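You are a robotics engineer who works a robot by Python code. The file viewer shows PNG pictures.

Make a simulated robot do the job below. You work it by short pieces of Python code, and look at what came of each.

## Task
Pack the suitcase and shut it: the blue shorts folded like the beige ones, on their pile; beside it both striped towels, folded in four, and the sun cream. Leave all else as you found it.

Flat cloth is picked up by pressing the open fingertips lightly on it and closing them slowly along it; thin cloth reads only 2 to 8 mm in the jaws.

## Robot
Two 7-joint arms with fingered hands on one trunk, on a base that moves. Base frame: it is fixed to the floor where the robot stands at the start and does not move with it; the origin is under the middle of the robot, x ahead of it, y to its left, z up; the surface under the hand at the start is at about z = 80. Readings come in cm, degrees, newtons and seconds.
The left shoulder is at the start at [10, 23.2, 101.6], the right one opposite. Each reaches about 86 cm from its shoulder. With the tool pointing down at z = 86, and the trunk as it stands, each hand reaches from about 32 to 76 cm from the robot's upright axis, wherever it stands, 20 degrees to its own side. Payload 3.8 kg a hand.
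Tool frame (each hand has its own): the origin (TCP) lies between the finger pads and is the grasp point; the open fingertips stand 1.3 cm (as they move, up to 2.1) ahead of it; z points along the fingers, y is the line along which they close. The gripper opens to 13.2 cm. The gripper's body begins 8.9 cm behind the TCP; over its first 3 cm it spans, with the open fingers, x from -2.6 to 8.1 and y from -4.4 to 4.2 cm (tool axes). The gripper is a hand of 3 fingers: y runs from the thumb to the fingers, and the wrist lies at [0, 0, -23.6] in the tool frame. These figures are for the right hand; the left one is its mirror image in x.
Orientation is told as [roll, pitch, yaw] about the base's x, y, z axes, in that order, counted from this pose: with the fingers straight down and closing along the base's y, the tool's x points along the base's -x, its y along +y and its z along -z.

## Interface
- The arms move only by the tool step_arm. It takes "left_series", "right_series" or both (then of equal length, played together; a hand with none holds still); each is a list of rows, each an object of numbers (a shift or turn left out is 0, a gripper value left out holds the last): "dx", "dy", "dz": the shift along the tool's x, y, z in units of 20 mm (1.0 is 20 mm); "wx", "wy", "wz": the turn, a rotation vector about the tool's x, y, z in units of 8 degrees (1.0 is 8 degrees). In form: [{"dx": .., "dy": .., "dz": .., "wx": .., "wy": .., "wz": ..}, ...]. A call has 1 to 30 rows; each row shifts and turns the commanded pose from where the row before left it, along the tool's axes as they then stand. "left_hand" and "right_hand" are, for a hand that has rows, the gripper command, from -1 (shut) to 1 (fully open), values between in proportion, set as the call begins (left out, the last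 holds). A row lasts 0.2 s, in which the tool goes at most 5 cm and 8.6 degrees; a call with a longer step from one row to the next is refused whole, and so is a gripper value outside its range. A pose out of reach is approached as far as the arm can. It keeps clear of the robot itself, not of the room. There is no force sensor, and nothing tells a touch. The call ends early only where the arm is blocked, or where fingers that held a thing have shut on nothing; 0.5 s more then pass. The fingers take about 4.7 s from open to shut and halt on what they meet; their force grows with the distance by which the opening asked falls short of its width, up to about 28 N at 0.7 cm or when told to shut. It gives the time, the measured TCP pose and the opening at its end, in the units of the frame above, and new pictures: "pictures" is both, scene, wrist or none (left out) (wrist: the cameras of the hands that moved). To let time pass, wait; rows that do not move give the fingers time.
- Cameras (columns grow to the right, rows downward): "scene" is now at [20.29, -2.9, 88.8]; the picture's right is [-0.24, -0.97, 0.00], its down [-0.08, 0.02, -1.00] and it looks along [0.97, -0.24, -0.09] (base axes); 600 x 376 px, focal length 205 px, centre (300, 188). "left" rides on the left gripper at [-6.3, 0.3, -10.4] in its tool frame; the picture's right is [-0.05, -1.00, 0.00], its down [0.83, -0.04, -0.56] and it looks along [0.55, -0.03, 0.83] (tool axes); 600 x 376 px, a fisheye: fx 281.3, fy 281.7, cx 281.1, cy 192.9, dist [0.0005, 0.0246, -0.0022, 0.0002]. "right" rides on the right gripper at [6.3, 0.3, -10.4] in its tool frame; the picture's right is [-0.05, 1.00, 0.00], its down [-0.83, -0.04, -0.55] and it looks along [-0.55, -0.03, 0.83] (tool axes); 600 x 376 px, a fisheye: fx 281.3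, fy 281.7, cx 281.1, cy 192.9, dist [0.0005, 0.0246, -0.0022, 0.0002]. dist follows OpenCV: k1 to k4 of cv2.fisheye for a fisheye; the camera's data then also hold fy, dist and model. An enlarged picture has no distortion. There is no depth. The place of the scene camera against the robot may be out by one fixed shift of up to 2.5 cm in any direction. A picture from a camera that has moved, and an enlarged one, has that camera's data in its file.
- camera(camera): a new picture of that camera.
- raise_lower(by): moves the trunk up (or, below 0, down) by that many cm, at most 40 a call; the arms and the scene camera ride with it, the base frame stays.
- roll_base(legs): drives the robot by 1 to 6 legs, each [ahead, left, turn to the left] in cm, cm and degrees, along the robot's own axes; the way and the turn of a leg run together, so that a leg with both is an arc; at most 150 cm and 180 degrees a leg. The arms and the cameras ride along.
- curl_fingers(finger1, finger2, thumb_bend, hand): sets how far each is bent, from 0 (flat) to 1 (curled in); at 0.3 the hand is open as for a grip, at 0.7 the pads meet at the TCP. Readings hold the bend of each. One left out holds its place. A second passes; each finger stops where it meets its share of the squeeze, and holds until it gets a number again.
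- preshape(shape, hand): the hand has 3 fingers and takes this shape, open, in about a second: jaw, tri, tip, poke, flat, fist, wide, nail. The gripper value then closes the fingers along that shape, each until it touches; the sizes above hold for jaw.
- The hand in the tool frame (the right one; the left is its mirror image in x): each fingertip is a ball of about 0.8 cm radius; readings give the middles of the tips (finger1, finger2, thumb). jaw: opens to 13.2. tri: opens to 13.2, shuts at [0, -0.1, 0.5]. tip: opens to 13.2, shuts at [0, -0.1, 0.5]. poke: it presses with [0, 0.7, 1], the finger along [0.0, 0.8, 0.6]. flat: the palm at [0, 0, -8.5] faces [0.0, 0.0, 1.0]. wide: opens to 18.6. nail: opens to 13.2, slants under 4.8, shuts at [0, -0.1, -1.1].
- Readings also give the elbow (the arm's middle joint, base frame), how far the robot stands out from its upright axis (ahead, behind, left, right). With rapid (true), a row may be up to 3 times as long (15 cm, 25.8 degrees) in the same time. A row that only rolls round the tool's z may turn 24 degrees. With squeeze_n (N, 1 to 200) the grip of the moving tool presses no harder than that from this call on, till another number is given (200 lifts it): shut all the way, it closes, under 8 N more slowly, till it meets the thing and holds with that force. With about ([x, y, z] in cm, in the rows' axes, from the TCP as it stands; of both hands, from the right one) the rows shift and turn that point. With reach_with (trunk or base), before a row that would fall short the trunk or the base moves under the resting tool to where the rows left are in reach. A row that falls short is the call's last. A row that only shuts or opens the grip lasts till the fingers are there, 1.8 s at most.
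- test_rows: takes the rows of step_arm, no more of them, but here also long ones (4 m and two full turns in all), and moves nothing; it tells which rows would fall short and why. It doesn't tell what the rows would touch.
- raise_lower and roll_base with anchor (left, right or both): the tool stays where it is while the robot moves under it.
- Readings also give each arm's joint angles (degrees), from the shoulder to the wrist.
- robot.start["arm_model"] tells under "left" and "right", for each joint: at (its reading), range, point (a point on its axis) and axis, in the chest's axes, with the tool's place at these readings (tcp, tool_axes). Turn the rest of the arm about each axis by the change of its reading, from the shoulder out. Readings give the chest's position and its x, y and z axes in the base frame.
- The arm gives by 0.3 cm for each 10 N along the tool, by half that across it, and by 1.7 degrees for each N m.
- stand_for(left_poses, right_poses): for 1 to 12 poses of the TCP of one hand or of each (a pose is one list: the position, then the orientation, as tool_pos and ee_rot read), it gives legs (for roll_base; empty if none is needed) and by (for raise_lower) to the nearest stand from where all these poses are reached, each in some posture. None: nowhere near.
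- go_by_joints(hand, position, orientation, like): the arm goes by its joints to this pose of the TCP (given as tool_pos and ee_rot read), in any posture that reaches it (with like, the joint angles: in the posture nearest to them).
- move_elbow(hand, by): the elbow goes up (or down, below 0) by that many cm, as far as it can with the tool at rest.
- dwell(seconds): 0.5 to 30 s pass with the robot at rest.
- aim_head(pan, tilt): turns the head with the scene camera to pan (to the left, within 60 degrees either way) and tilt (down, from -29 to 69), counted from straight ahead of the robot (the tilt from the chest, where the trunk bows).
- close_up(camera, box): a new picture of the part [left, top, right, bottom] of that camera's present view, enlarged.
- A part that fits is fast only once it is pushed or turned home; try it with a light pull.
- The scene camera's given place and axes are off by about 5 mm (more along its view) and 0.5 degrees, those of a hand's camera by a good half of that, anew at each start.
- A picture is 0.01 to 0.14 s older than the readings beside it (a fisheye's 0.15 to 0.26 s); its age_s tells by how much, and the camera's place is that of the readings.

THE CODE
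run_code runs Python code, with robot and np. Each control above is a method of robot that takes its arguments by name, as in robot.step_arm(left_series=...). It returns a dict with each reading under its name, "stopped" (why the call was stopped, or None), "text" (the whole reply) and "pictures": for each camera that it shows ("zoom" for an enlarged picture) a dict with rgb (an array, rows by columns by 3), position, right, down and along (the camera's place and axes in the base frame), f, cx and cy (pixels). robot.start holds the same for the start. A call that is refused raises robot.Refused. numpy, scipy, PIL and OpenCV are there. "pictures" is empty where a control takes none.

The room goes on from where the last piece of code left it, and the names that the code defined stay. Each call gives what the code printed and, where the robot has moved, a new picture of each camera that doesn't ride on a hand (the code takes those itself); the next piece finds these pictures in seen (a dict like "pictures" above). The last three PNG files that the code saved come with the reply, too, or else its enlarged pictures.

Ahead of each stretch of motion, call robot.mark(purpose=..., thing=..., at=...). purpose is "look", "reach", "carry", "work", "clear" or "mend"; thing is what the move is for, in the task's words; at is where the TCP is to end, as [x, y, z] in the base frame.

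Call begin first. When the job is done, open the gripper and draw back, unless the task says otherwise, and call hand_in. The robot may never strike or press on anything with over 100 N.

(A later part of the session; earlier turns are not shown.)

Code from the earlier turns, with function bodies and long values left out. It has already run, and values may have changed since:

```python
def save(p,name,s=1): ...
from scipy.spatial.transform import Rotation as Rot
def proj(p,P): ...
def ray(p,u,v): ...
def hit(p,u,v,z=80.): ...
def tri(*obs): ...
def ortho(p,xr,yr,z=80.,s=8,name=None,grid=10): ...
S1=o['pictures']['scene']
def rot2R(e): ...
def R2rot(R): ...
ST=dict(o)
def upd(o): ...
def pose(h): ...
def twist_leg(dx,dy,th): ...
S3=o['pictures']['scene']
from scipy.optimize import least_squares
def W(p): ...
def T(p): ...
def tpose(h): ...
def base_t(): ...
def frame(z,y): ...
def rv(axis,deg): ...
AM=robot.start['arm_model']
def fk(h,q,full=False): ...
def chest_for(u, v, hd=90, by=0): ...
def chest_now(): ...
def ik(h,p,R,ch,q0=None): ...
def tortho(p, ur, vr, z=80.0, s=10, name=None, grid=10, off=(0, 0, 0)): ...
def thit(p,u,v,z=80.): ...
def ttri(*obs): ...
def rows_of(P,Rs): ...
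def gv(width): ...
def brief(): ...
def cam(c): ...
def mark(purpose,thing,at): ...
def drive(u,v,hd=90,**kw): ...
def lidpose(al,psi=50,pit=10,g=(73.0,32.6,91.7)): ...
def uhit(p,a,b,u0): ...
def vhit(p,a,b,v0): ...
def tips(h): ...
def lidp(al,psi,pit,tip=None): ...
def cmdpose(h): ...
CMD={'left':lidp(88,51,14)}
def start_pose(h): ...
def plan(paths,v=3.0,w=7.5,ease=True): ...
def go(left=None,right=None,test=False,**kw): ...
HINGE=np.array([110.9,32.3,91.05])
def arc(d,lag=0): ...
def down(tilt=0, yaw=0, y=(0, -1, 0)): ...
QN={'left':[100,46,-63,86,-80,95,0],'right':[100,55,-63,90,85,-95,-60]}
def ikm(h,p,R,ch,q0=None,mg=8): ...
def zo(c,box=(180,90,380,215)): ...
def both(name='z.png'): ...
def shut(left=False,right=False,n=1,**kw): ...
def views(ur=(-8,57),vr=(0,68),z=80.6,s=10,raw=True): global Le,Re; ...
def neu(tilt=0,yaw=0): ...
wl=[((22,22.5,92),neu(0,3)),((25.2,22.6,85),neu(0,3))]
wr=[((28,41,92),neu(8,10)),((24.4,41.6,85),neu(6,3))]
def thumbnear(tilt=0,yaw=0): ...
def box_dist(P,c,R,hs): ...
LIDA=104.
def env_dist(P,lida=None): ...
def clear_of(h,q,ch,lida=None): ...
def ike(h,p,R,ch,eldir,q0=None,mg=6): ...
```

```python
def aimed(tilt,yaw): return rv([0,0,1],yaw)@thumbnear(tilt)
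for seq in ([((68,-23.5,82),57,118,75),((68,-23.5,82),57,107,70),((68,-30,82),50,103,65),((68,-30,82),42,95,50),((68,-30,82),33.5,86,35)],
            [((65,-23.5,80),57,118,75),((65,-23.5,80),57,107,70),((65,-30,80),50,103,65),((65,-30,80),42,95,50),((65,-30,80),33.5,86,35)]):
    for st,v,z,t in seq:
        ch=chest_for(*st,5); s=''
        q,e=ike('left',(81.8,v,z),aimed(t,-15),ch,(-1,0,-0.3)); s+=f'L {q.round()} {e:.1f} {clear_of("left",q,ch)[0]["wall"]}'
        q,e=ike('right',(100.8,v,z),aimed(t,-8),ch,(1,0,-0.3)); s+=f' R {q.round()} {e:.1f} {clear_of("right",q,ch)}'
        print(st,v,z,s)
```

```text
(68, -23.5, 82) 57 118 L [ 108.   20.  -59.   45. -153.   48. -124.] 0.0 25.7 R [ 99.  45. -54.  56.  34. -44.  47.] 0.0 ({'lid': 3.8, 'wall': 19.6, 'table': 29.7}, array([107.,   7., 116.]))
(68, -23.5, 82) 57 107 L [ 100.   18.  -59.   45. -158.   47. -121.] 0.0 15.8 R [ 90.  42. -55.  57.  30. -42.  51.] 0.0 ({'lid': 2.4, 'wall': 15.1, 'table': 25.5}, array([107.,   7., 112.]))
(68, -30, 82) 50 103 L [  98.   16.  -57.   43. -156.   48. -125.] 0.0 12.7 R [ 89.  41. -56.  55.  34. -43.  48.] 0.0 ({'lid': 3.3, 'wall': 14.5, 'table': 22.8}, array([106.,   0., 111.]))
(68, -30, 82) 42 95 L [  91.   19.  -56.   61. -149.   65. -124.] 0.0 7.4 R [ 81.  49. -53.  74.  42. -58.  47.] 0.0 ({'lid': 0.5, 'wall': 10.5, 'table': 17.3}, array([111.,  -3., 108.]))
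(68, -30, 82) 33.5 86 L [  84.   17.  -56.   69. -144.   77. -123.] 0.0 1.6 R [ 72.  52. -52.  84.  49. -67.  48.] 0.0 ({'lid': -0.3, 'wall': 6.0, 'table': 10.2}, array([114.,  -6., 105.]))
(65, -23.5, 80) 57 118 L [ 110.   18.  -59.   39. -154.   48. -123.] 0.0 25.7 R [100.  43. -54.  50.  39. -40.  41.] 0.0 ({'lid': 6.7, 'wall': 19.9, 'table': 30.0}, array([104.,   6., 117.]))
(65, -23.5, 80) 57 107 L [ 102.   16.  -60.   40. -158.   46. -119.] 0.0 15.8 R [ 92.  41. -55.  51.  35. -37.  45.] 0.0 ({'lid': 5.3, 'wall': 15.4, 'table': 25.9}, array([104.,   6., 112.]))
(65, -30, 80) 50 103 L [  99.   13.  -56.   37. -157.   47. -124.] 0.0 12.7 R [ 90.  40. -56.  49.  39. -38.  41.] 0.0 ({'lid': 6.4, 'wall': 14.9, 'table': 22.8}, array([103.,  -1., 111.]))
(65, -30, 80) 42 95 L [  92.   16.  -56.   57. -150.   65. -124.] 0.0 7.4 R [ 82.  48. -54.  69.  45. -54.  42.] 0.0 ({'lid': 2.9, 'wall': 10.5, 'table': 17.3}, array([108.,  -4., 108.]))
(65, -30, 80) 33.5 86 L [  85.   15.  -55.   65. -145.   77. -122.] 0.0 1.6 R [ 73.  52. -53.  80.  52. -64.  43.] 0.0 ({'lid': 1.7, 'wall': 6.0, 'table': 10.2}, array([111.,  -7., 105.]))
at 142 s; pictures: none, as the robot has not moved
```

```python
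mark('reach','blue shorts',(24.4,41.6,81.5))
go(left=wl+[((25.2,22.6,81.5),neu(0,3))],right=wr+[((24.4,41.6,81.55),neu(6,3))],lg=gv(7.5),rg=gv(7.5),v=[2.5,2.5,1])
print(T(tips('left')).round(2),T(tips('right')).round(2))
both(); save(zo('scene',(100,130,520,280)),'s.png',2)
```

```text
left [25.27 22.6  81.77] z [-0.01  0.   -1.  ] y [-1.   -0.05  0.01] w 7.43 q [98, 30, -78, 92, -99, 84, -3] elb [ -4.  16. 109.]
right [24.39 41.53 81.95] z [-0.01  0.1  -0.99] y [-1.   -0.05  0.01] w 7.47 q [96, 20, -64, 46, 72, -83, -48] elb [ 44.  16. 108.]
t 146.2 base [ 22.2 -21.9  90.1] chest z 113.34 stopped: None
[[20.71 23.49 81.29]
 [20.83 21.16 81.27]
 [29.91 22.84 81.27]] [[19.96 40.16 81.29]
 [19.79 42.54 81.65]
 [29.11 41.88 81.51]]
at 146 s; pictures: scene, z.png, s.png
```

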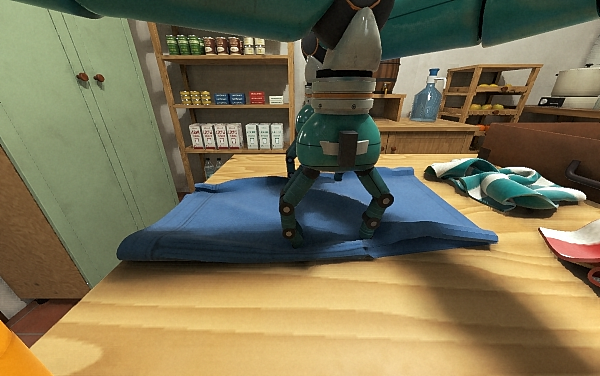

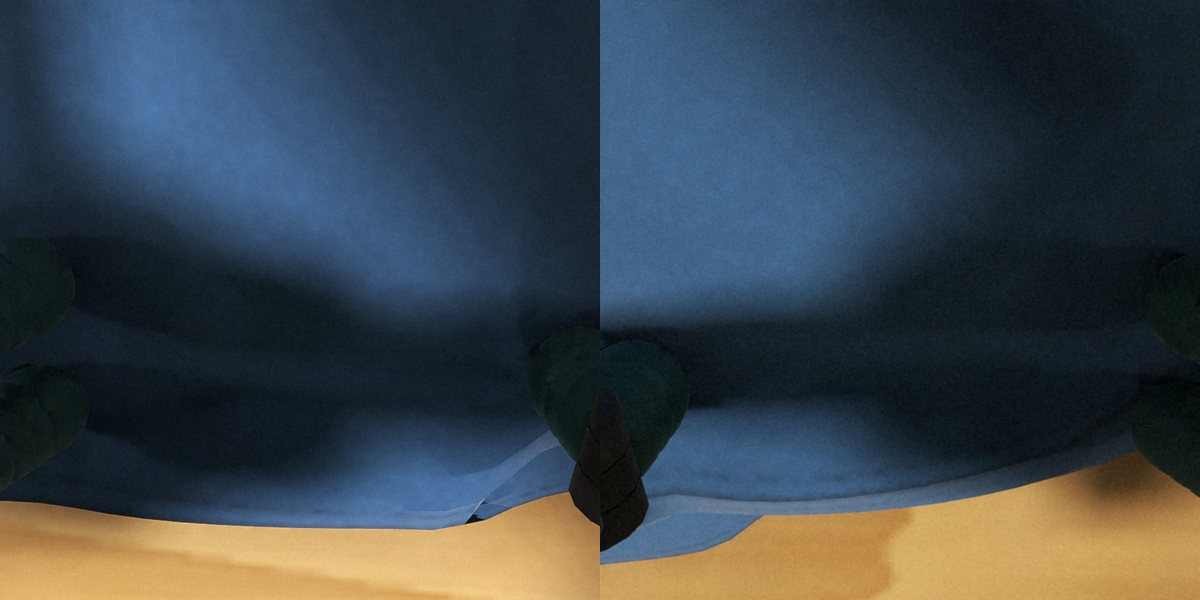

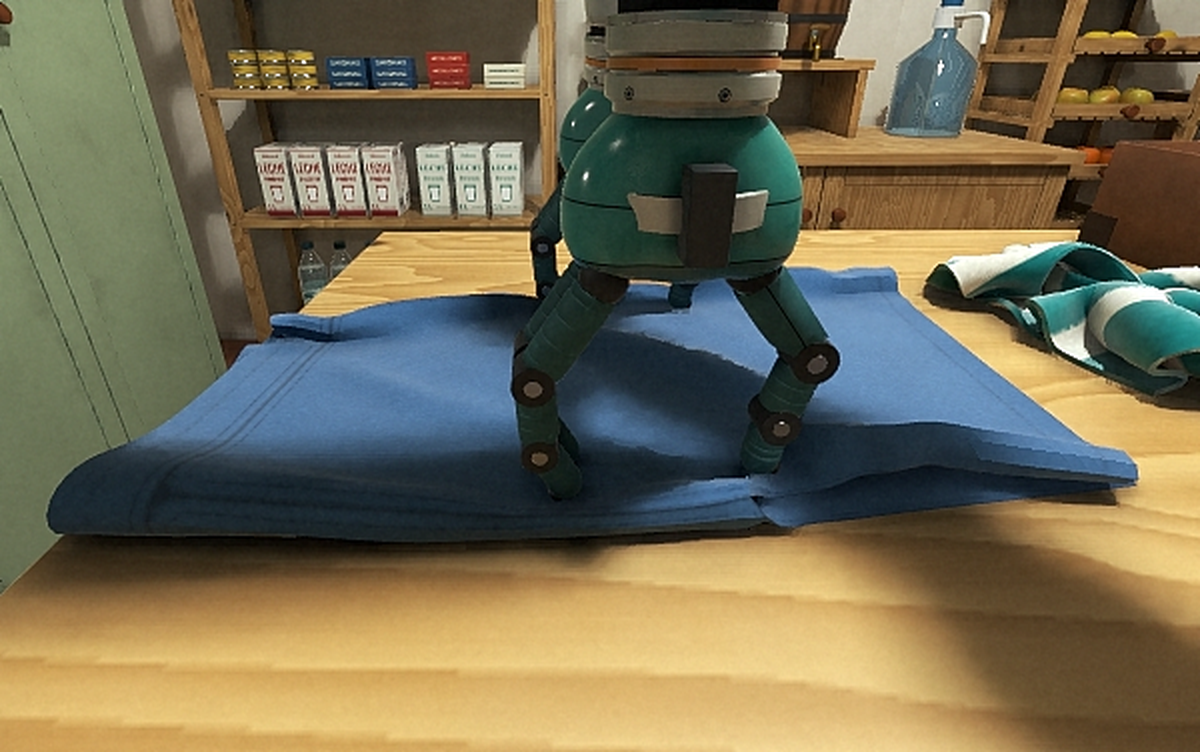

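```python
Rr=rv([0,1,0],0.8)@neu(2.5,3)
go(left=[((25.2,22.6,81.4),neu(0,3))],right=[((24.4,41.6,81.4),Rr)],v=0.5,quiet=True)
print(T(tips('left')).round(2),T(tips('right')).round(2))
shut(True,True); shut(True,True); brief()
both(); save(zo('scene',(100,130,520,280)),'s.png',2)
```

```text
[[20.7  23.48 81.25]
 [20.83 21.15 81.25]
 [29.91 22.85 81.24]] [[19.97 40.19 81.33]
 [19.81 42.59 81.56]
 [29.13 41.91 81.38]]
left [25.18 22.62 81.73] z [-0. -0. -1.] y [-1.   -0.06  0.  ] w 1.35 q [97, 30, -78, 92, -99, 84, -4] elb [ -4.  16. 109.]
right [24.36 41.59 81.83] z [-0.02  0.05 -1.  ] y [-1.   -0.06  0.02] w 1.4 q [98, 17, -63, 38, 74, -84, -53] elb [ 42.  16. 108.]
t 151.8 base [ 22.2 -21.9  90.1] chest z 113.32 stopped: None
at 152 s; pictures: scene, z.png, s.png
```

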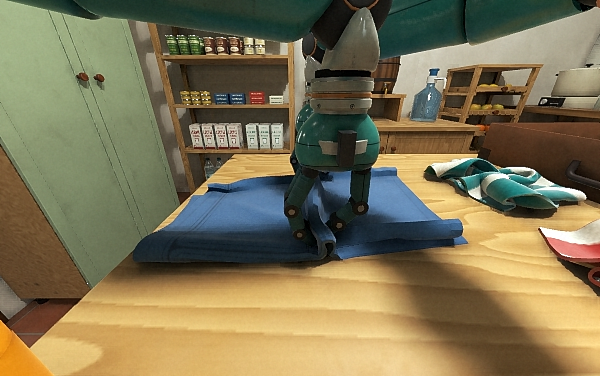

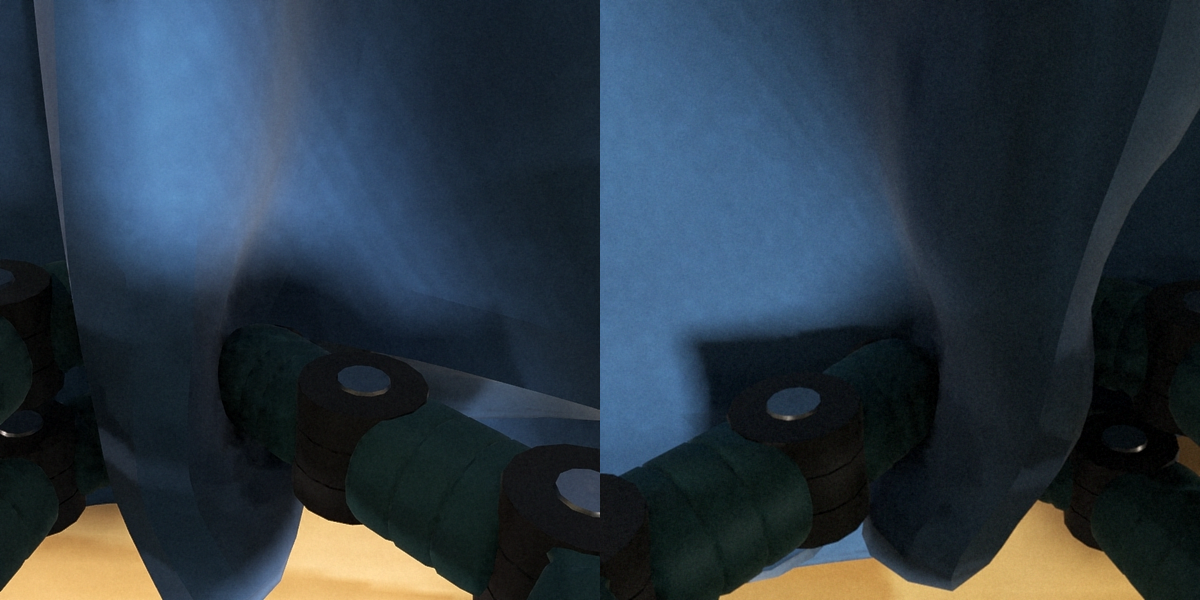

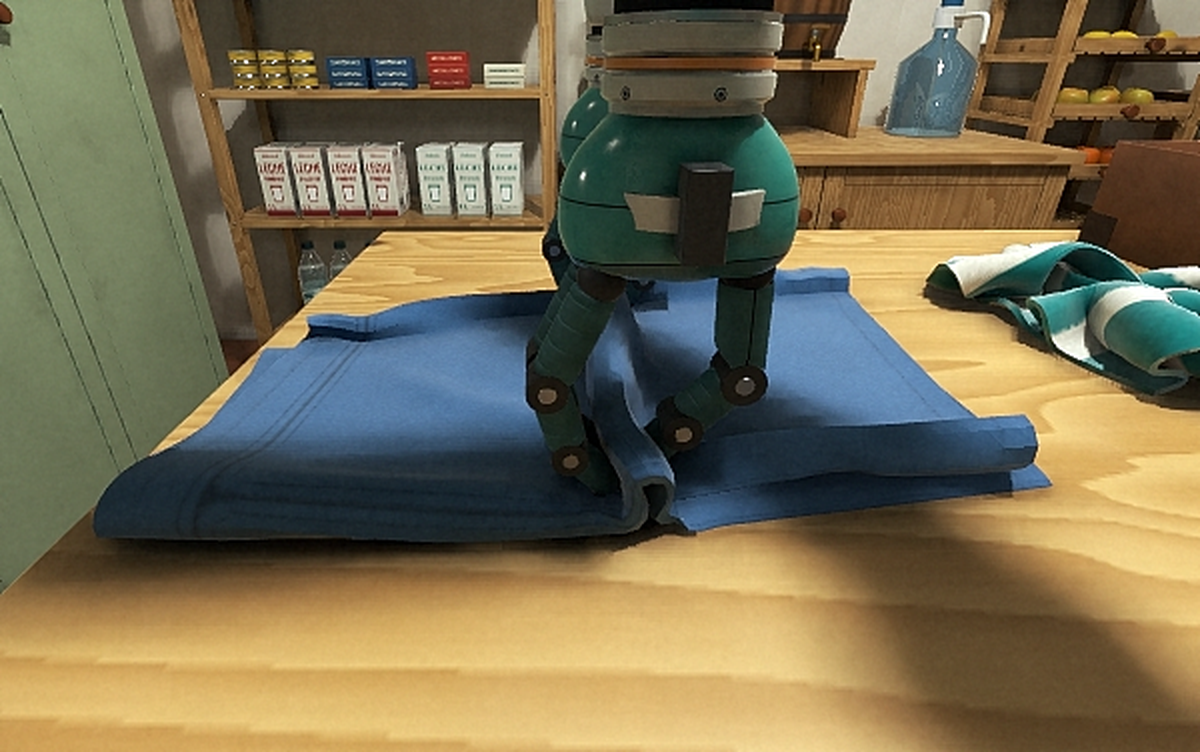

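```python
mark('carry','blue shorts',(81.8,33.5,86))
go(left=[((25.0,22.4,91),neu(0,1))],right=[((24.6,41.4,91),neu(4,1))],v=1.5)
save(cam('scene'),'s.png',2); Le=cam('left'); Re=cam('right'); save(Le,'l.png',1.5); save(Re,'r.png',1.5)
```

```text
left [24.99 22.41 91.1 ] z [ 0.01 -0.01 -1.  ] y [-1.   -0.02 -0.01] w 1.21 q [105, 33, -72, 96, -90, 91, -4] elb [ -5.  17. 114.]
right [24.62 41.38 91.06] z [ 0.    0.07 -1.  ] y [-1.   -0.02 -0.  ] w 1.04 q [104, 23, -63, 47, 77, -92, -46] elb [ 44.  17. 112.]
t 153.8 base [ 22.2 -21.9  90.1] chest z 113.27 stopped: None
at 154 s; pictures: scene, s.png, l.png, r.png
```

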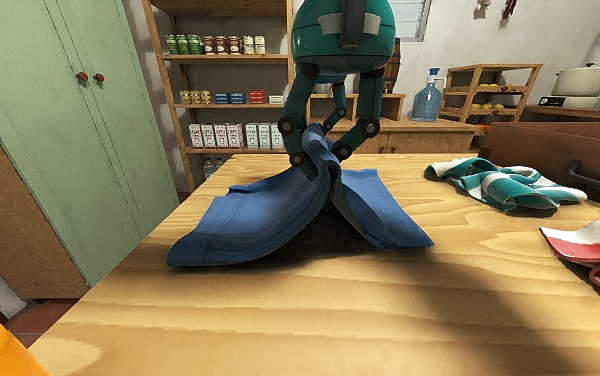

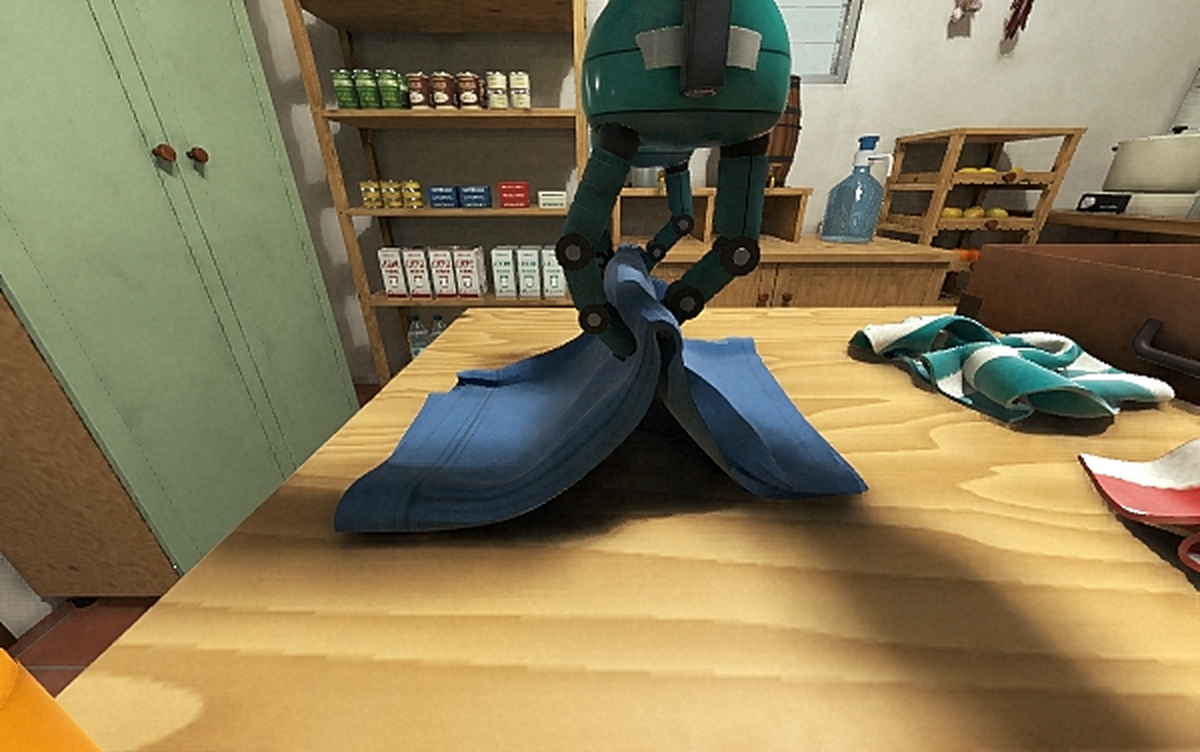

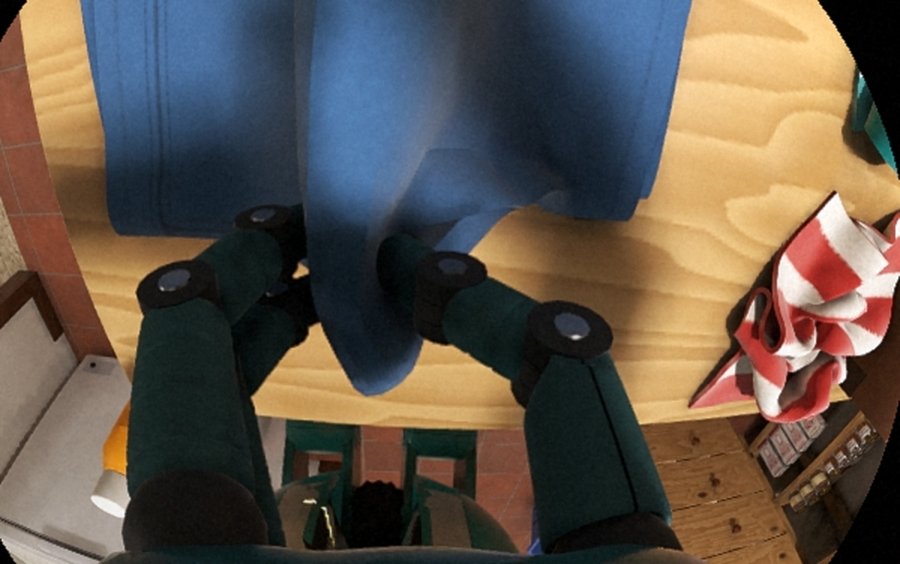

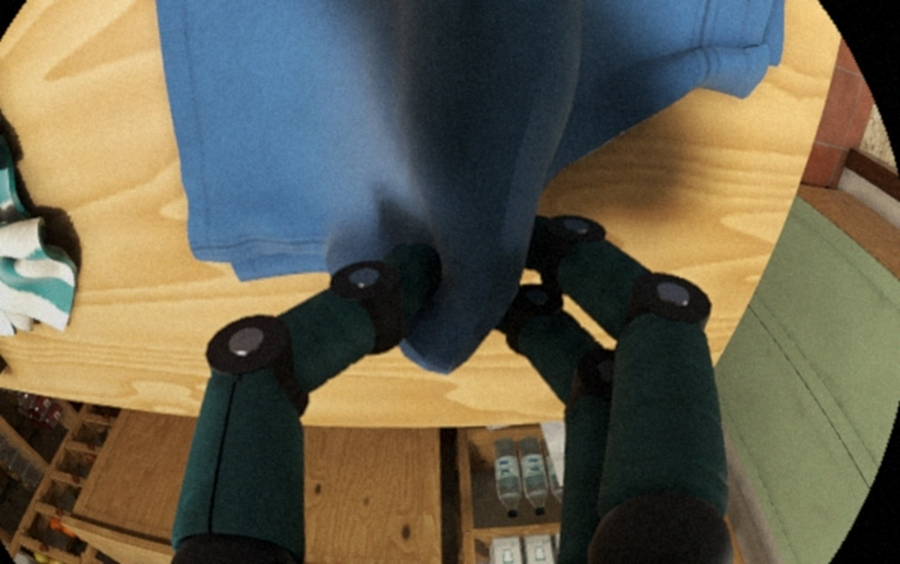

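```python
def pair(M,ang,tilt,half=9.55,yl=0,yr=0):
    M=np.array(M,float); d=np.array([np.cos(np.radians(ang)),np.sin(np.radians(ang)),0])
    return (M-half*d,aimed(tilt,ang+yl)),(M+half*d,aimed(tilt,ang+yr))
def split(ps): return [a for a,b in ps],[b for a,b in ps]
wl,wr=split([pair((24.8,32,101),91,0),pair((26,33.5,109),84,3),pair((29,39,113),48,25),pair((32,48,116),20,50),pair((34,58,118),10,72,yl=-12,yr=-6)])
r=go(left=wl,right=wr,test=True,v=2.6,w=6)
if 'every row is in reach' in r['text']:
    go(left=wl,right=wr,v=2.6,w=6)
    save(cam('scene'),'s.png',2); Le=cam('left'); Re=cam('right'); save(Le,'l.png',1.5); save(Re,'r.png',1.5)
```

```text
27 rows; right hand would fall short: row 7 (row 7: the arm is stretched; short by 2.7 cm and 2.0 degrees; another posture of the arm reaches the last pose; with reach_with the robot looks for a place from which the rows are in reach)
left fingertips at the last pose, as now bent (base frame): [[67.2, 8.8, 120.4], [64.8, 8.9, 120.3], [65.9, 7.8, 118.5]]
right fingertips at the last pose, as now bent (base frame): [[83.8, 10.2, 120.0], [86.2, 10.3, 119.3], [85.0, 9.3, 117.6]]
at 154 s; pictures: scene
```

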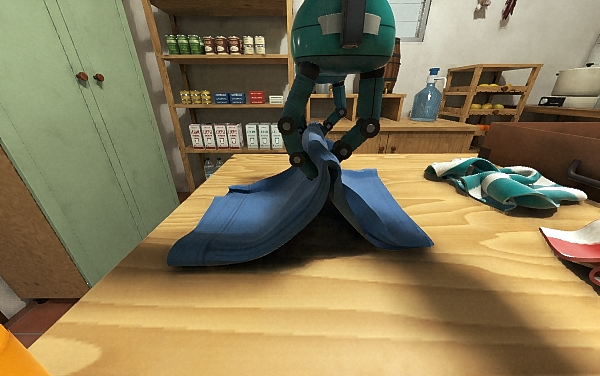

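```python
wl,wr=split([pair((25.5,30.5,101),89,0),pair((27,30,109),80,5),pair((29.5,36,113),48,28),pair((32,47,116),20,52),pair((34,58,118),10,72,yl=-12,yr=-6)])
r=go(left=wl,right=wr,test=True,v=2.6,w=6)
if 'every row is in reach' in r['text']:
    go(left=wl,right=wr,v=2.6,w=6)
    save(cam('scene'),'s.png',2); Le=cam('left'); Re=cam('right'); save(Le,'l.png',1.5); save(Re,'r.png',1.5)
```

```text
26 rows; every row is in reach
left fingertips at the last pose, as now bent (base frame): [[67.2, 8.8, 120.4], [64.8, 8.9, 120.3], [65.9, 7.8, 118.5]]
right fingertips at the last pose, as now bent (base frame): [[83.8, 10.2, 120.0], [86.2, 10.3, 119.3], [84.9, 9.3, 117.6]]
left [ 24.52  56.36 117.95] z [ 0.03  0.95 -0.31] y [0.01 0.31 0.95] w 1.15 q [133, 30, -102, 62, -129, 51, -95] elb [  1.  14. 128.]
right [ 43.37  59.59 117.98] z [-0.07  0.95 -0.31] y [-0.02  0.31  0.95] w 0.77 q [96, 50, -42, 71, 36, -54, 40] elb [ 60.  14. 114.]
t 159.6 base [ 22.2 -21.9  90.1] chest z 113.33 stopped: None
at 161 s; pictures: scene, s.png, l.png, r.png
```

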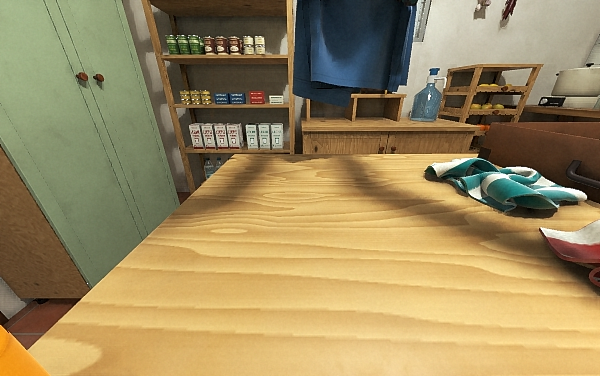

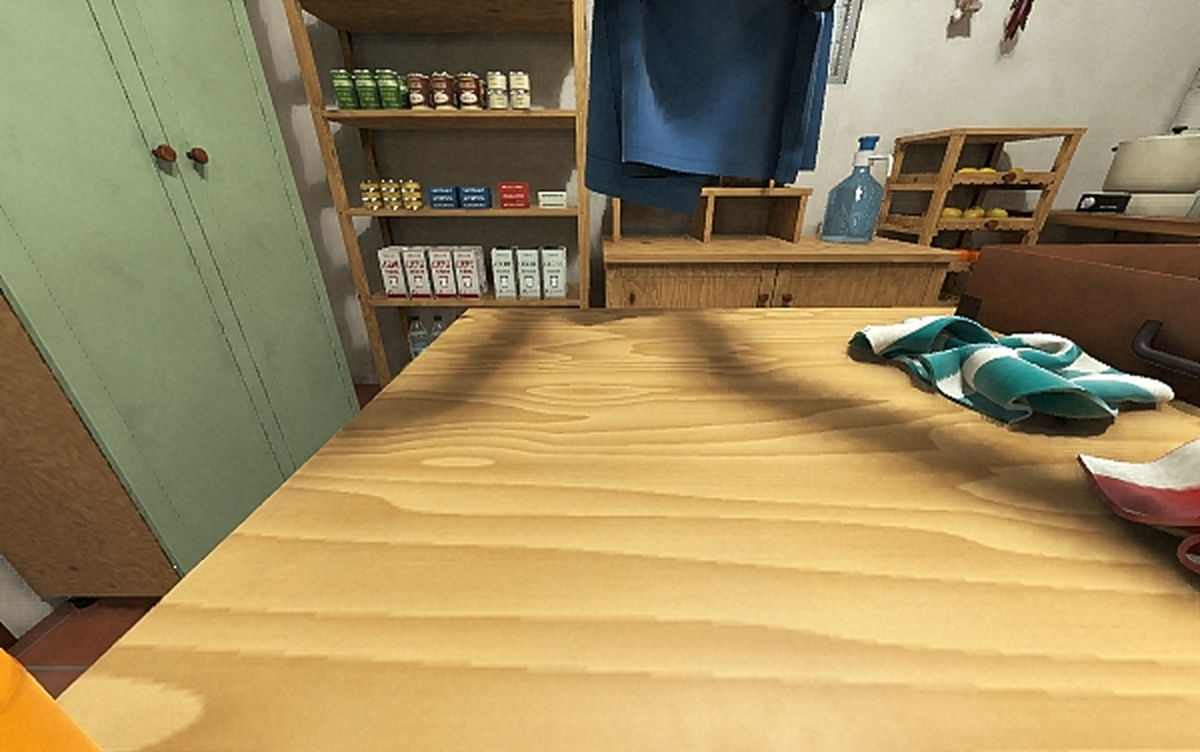

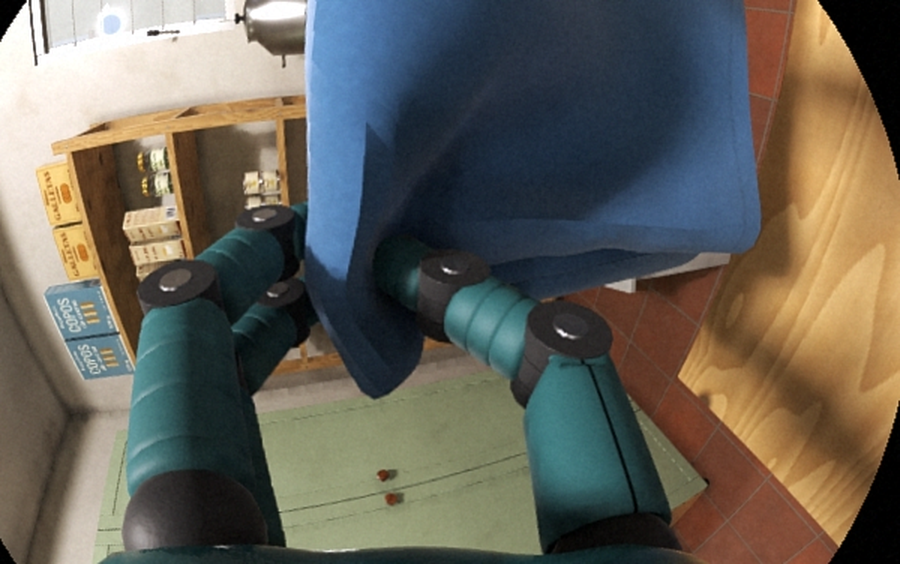

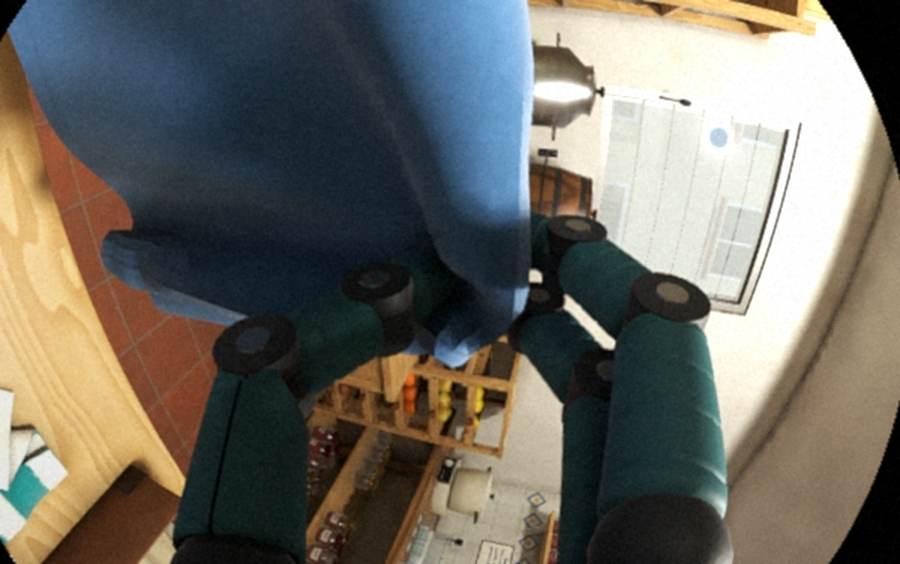

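```python
S7=cam('scene'); print(T(S7['position']))
for vv in(60,64): print(vhit(S7,697/2,212/2,vv),vhit(S7,588/2,188/2,vv),vhit(S7,622/2,162/2,vv),vhit(S7,795/2,182/2,vv))
b=base_t()
l1=[-2.0,-25,0]
d=np.array([-23.8-(b[1]-2.0),-(65-(b[0]+25))]); l2=twist_leg(float(d[0]),float(d[1]),80-b[2]); print(l1,l2)
o=upd(robot.roll_base(legs=[l1,l2])); CMD.clear(); brief()
o=upd(robot.aim_head(pan=-15,tilt=12)); S8=o['pictures']['scene']; save(S8,'s.png',2)
Le=cam('left'); Re=cam('right'); save(Le,'l.png',1.5); save(Re,'r.png',1.5)
```

```text
[2.24107298e+01 5.64917343e-02 9.91600000e+01]
[35.51 60.   95.75] [20.73 60.   98.72] [ 25.18  60.   101.78] [48.08 60.   99.44]
[36.39 64.   95.53] [20.62 64.   98.69] [ 25.37  64.   101.96] [49.8  64.   99.46]
[-2.0, -25, 0] [1.6797920639359907, -17.72374045944303, -10.100000000000009]
left [ 81.88  52.73 117.93] z [ 0.2   0.93 -0.31] y [0.07 0.31 0.95] w 1.15 q [133, 30, -102, 62, -129, 51, -95] elb [ 52.  15. 128.]
right [100.95  52.49 117.97] z [ 0.1   0.94 -0.31] y [0.04 0.31 0.95] w 0.77 q [96, 50, -42, 71, 36, -54, 40] elb [109.   5. 114.]
t 168.9 base [ 66.  -24.4  79.7] chest z 113.32 stopped: None
at 171 s; pictures: scene, s.png, l.png, r.png
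```

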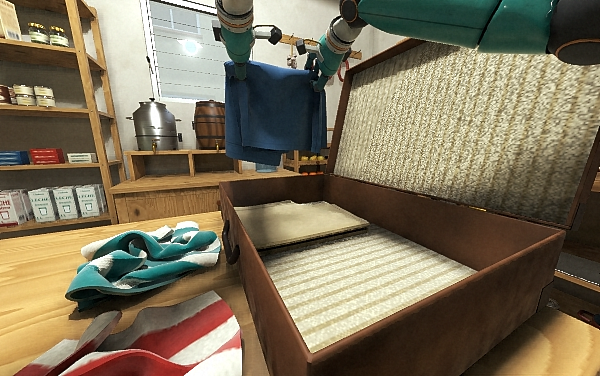

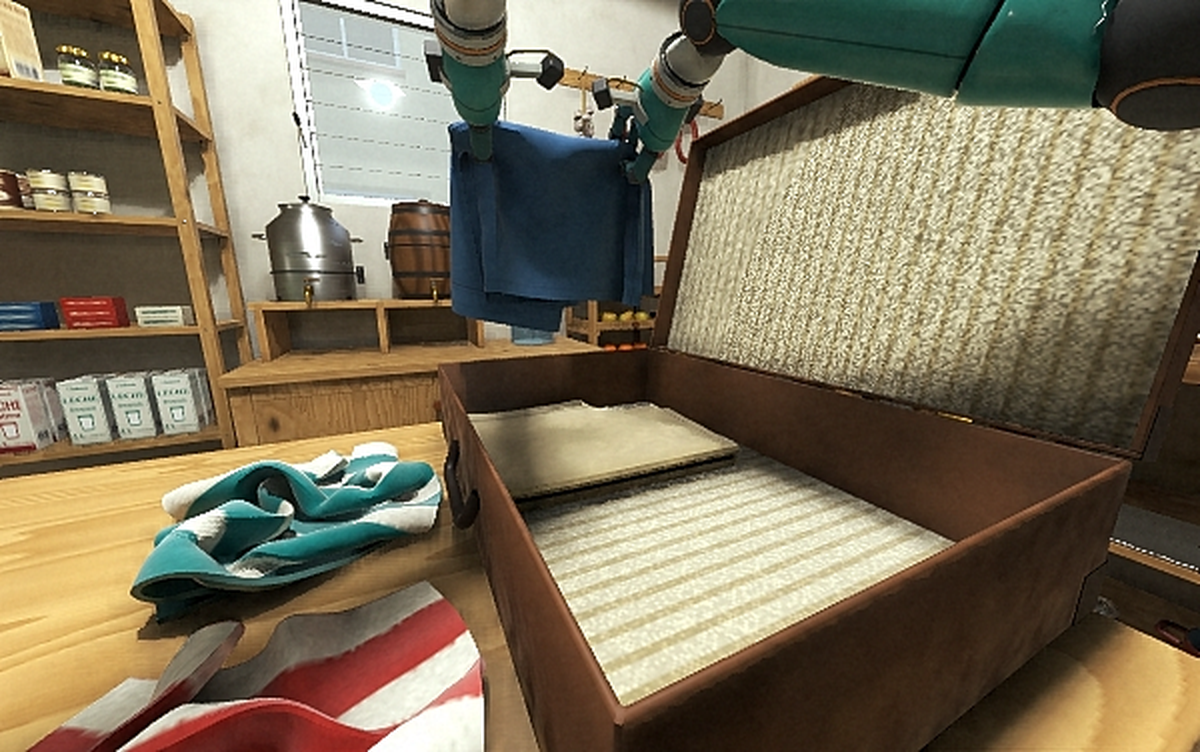

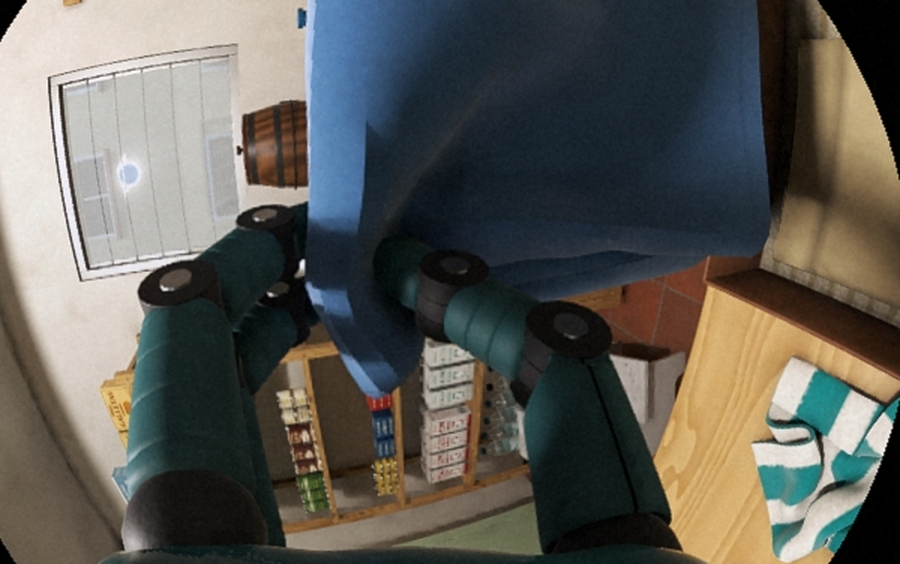

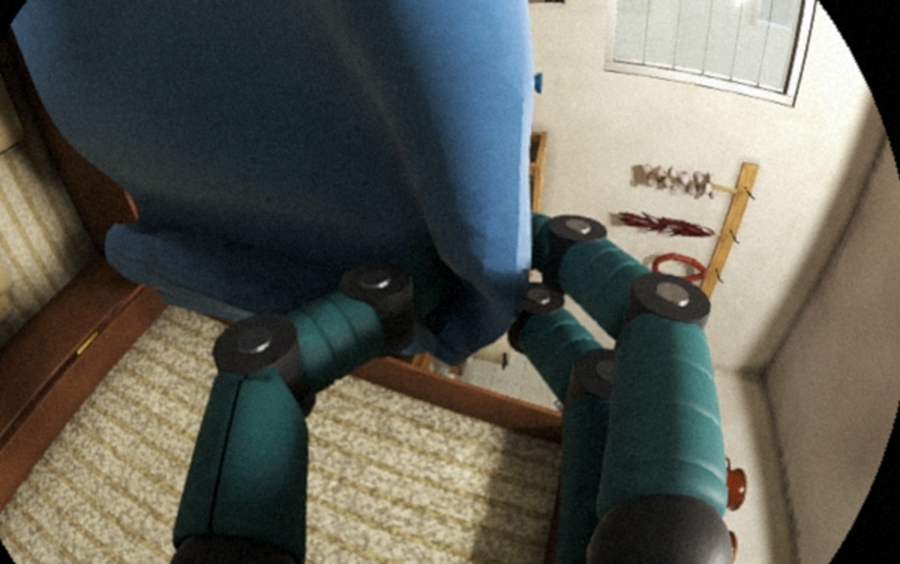

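```python
def Rb(): return rv([0,0,1],ST['robot x, y, heading'][2])
def fit_off(items):
    def f(x):
        r=[]
        for p,Rz,P,uv in items:
            q=dict(p); q['position']=np.asarray(p['position'])+Rz@x; r+=list(proj(q,W(P))-np.array(uv))
        return r
    s=least_squares(f,np.zeros(3)); return s.x,np.round(s.fun,1)
R0z=np.eye(3); R90=rv([0,0,1],85.4)
items=[(S8,Rb(),(74.7,4.5,90.45),(618/2,712/2)),(S8,Rb(),(110.4,4.5,90.45),(1131/2,462/2)),(S8,Rb(),(74.7,61.2,90.45),(438/2,365/2)),
 (S1,R0z,(0,0,80),(1158/2,600/2)),(S1,R0z,(-0.1,66.2,80),(208/2,688/2)),(S3,rv([0,0,1],86.1),(74.7,4.4,94.4),(469/2,387/2)),(S3,rv([0,0,1],86.1),(110.4,4.6,94.4),(1187/2,391/2))]
OFF,res=fit_off(items); print(OFF,res)
def fixs(p):
    q=dict(p); q['position']=np.asarray(p['position'])+Rb()@OFF; return q
def scam(): return fixs(cam('scene'))
S8c=fixs(S8)
Zc=fixs(zo('scene',(205,50,345,175))); save(Zc,'z.png',1.8); print(Zc['rgb'].shape)
print('inner hem',ttri((Le,768/1.5,240/1.5),(S8c,486/2,293/2)))
print('outer hem',ttri((Re,110/1.5,262/1.5),(S8c,640/2,306/2)),ttri((Re,135/1.5,222/1.5),(S8c,622/2,303/2)))
```

```text
[-0.41693424  1.95240198 -0.85196508] [-3.4 -0.4 -2.9  0.6  0.1 -1.6 15.4  4.1  3.8  6.4  6.1 -4.5 -8.5 -4.7]
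(376, 600, 3)
inner hem (array([ 81.19,  51.55, 100.31]), [0.71, 0.71])
outer hem (array([103.89,  53.09,  98.34]), [0.33, 0.33]) (array([102.47,  55.74,  98.79]), [0.02, 0.02])
at 172 s; pictures: z.png
```

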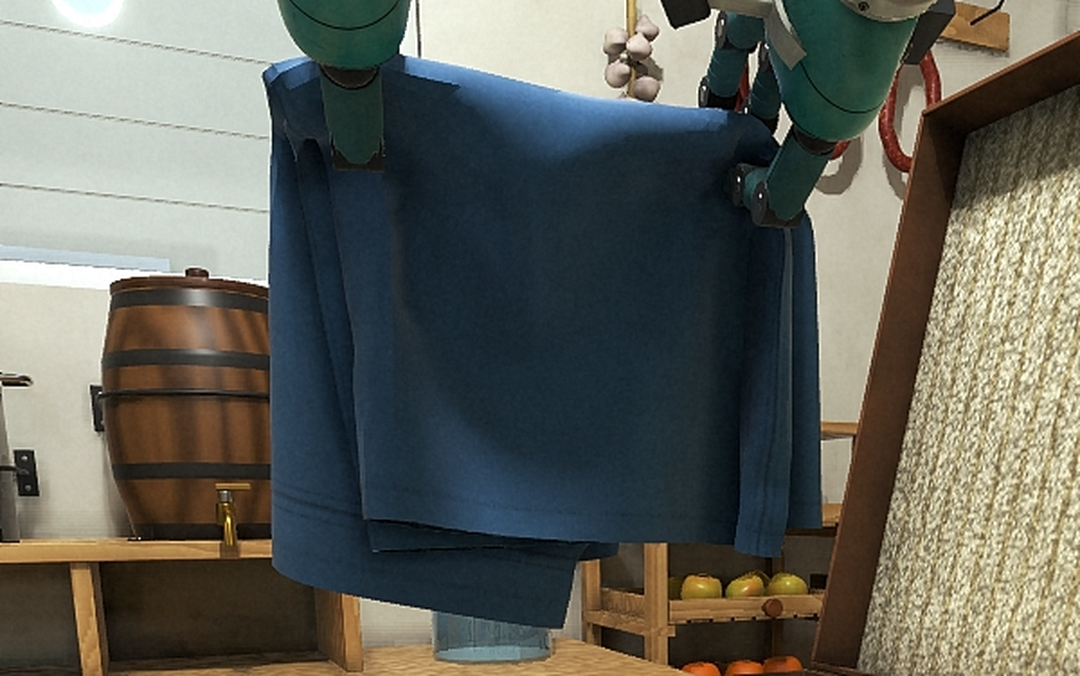

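```python
o=upd(robot.move_elbow(hand='right',by=-6)); CMD.clear(); brief()
def cl(h='right',lida=None): return clear_of(h,ST[h+'_joint angles'],chest_now(),lida)
print(cl())
wl,wr=split([pair((91.6,53.3,110),0,66,yl=-12,yr=-6),pair((91.8,53,104.5),0,60,yl=-12,yr=-6)])
r=go(left=wl,right=wr,test=True)
if 'every row is in reach' in r['text']:
    go(left=wl,right=wr,v=2); print(cl())
    save(fixs(zo('scene',(190,70,390,270))),'z.png',1.6); Le=cam('left'); Re=cam('right'); save(Le,'l.png',1.5); save(Re,'r.png',1.5)
```

```text
left [ 81.93  52.71 117.91] z [ 0.2   0.93 -0.31] y [0.07 0.31 0.95] w 1.15 q [132, 30, -102, 62, -129, 51, -95] elb [ 52.  15. 128.]
right [101.    52.48 117.92] z [ 0.1   0.94 -0.31] y [0.04 0.31 0.95] w 0.77 q [88, 36, -14, 71, 22, -62, 22] elb [104.   7. 108.]
t 173.2 base [ 66.  -24.4  79.7] chest z 113.34 stopped: None
({'lid': 3.9, 'wall': 11.2, 'table': 21.7}, array([104.,   7., 108.]))
6 rows; every row is in reach
left fingertips at the last pose, as now bent (base frame): [[124.8, 0.8, 106.6], [122.4, 1.4, 106.6], [123.2, -0.2, 105.1]]
right fingertips at the last pose, as now bent (base frame): [[141.3, -0.4, 106.3], [143.6, -0.8, 105.6], [142.2, -2.1, 104.6]]
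left [ 82.24  53.03 104.51] z [ 0.18  0.85 -0.5 ] y [0.1  0.49 0.87] w 1.13 q [123, 24, -103, 56, -124, 49, -99] elb [ 54.  17. 122.]
right [101.37  53.02 104.64] z [ 0.09  0.86 -0.5 ] y [0.05 0.49 0.87] w 0.72 q [82, 33, -16, 65, 25, -62, 19] elb [104.   6. 104.]
t 176.4 base [ 66.  -24.4  79.7] chest z 113.34 stopped: None
({'lid': 3.7, 'wall': 7.3, 'table': 17.8}, array([104.,   6., 104.]))
at 177 s; pictures: scene, z.png, l.png, r.png
```

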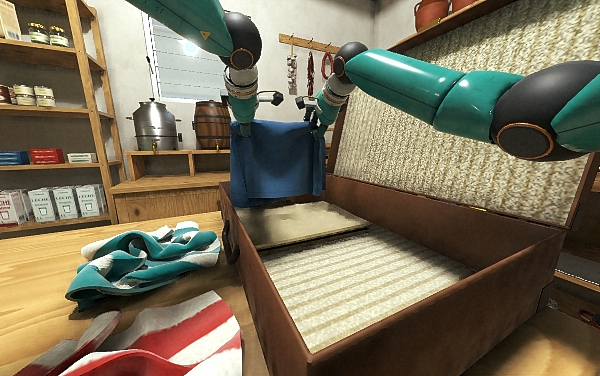

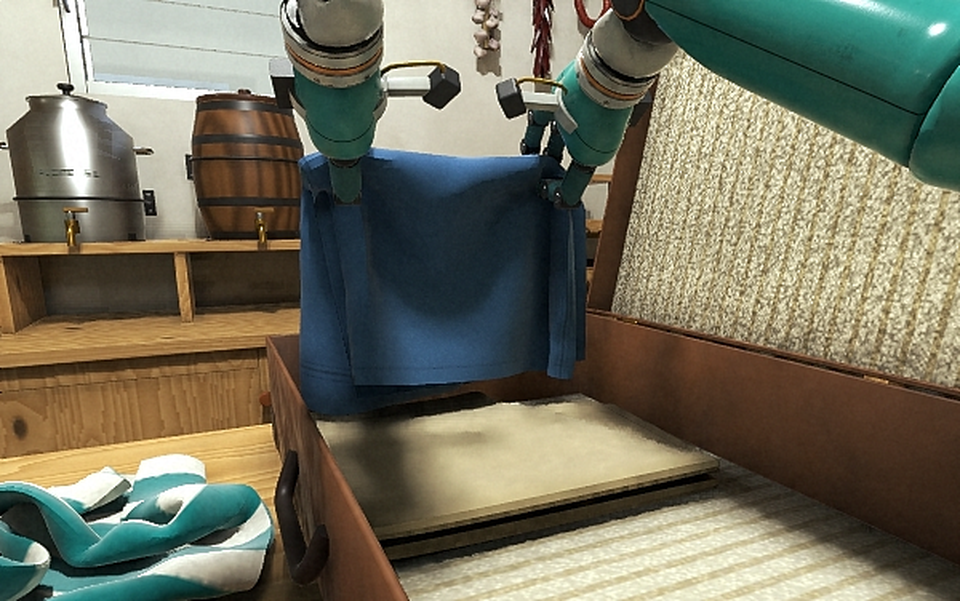

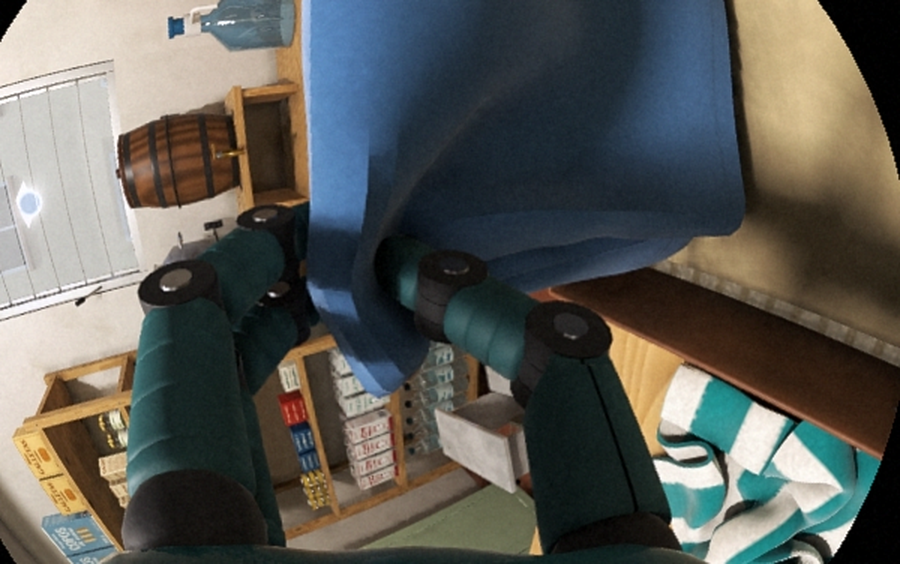

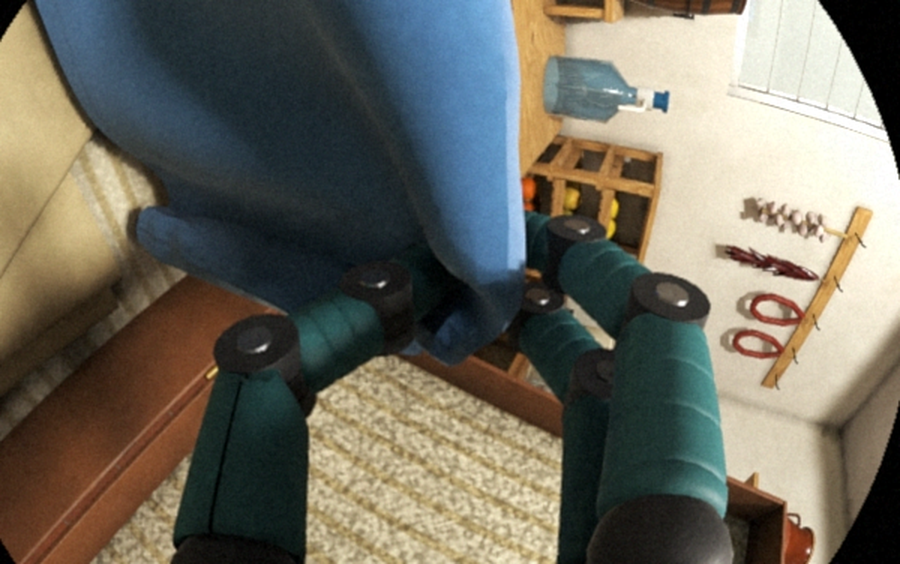

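```python
for vr in(-24.4,-31):
    ch=chest_for(66,vr,79.7,5); q=ST['right_joint angles']; ql=ST['left_joint angles']
    for v,z,t in((46,96,52),(40,90.5,45),(34,86,38)):
        a,b=pair((91.8,v,z),0,t,yl=-12,yr=-6)
        q,e=ike('right',*b,ch,(0.5,0,-1),q); ql,el=ike('left',*a,ch,(-1,0,0.5),ql); print(vr,v,q.round(),round(e,1),clear_of('right',q,ch),round(el,1),ql[3].round(),clear_of('left',ql,ch)[0]['wall'])
wl,wr=split([pair((91.9,52.6,101.8),0,58,yl=-12,yr=-6),pair((91.9,50,99.8),0,55,yl=-12,yr=-6),pair((91.9,46,96),0,52,yl=-12,yr=-6)])
go(left=wl,right=wr,v=1.5); print(cl())
save(fixs(zo('scene',(190,100,390,270))),'z.png',1.6); Le=cam('left'); Re=cam('right'); save(Le,'l.png',1.5); save(Re,'r.png',1.5)
```

```text
-24.4 46 [ 65.  26.  -6.  75.  19. -71.  14.] 0.0 ({'lid': 3.7, 'wall': 1.4, 'table': 11.1}, array([102.,   1.,  97.])) 0.0 65.0 8.4
-24.4 40 [ 56.  26.  -6.  87.  20. -80.  15.] 0.0 ({'lid': 3.0, 'wall': 0.0, 'table': 7.3}, array([103.,  -3.,  93.])) 0.0 74.0 4.5
-24.4 34 [ 48.  26.  -5.  96.  21. -87.  16.] 0.0 ({'lid': 3.0, 'wall': -0.2, 'table': 5.7}, array([104.,  -6.,  90.])) 0.0 81.0 1.9
-31 46 [ 78.  23.  -9.  49.  20. -58.  10.] 0.0 ({'lid': 7.6, 'wall': 7.9, 'table': 17.1}, array([ 99.,  -2., 103.])) 0.0 36.0 8.4
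-31 40 [ 67.  24.  -8.  65.  20. -70.  12.] 0.0 ({'lid': 5.8, 'wall': 4.1, 'table': 12.1}, array([101.,  -5.,  98.])) 0.0 54.0 4.5
-31 34 [ 58.  25.  -7.  77.  21. -79.  14.] 0.0 ({'lid': 4.9, 'wall': 2.2, 'table': 9.8}, array([103.,  -8.,  94.])) 0.0 64.0 1.9
left [82.32 45.99 95.96] z [ 0.16  0.77 -0.62] y [0.13 0.6  0.79] w 1.13 q [120, 26, -104, 71, -125, 55, -88] elb [ 52.  17. 121.]
right [101.46  46.01  96.11] z [ 0.08  0.79 -0.61] y [0.06 0.61 0.79] w 0.7 q [68, 35, -15, 82, 26, -71, 23] elb [106.   1.  98.]
t 180.3 base [ 66.  -24.4  79.7] chest z 113.34 stopped: None
({'lid': 0.3, 'wall': 2.0, 'table': 11.8}, array([106.,   1.,  98.]))
at 181 s; pictures: scene, z.png, l.png, r.png
```

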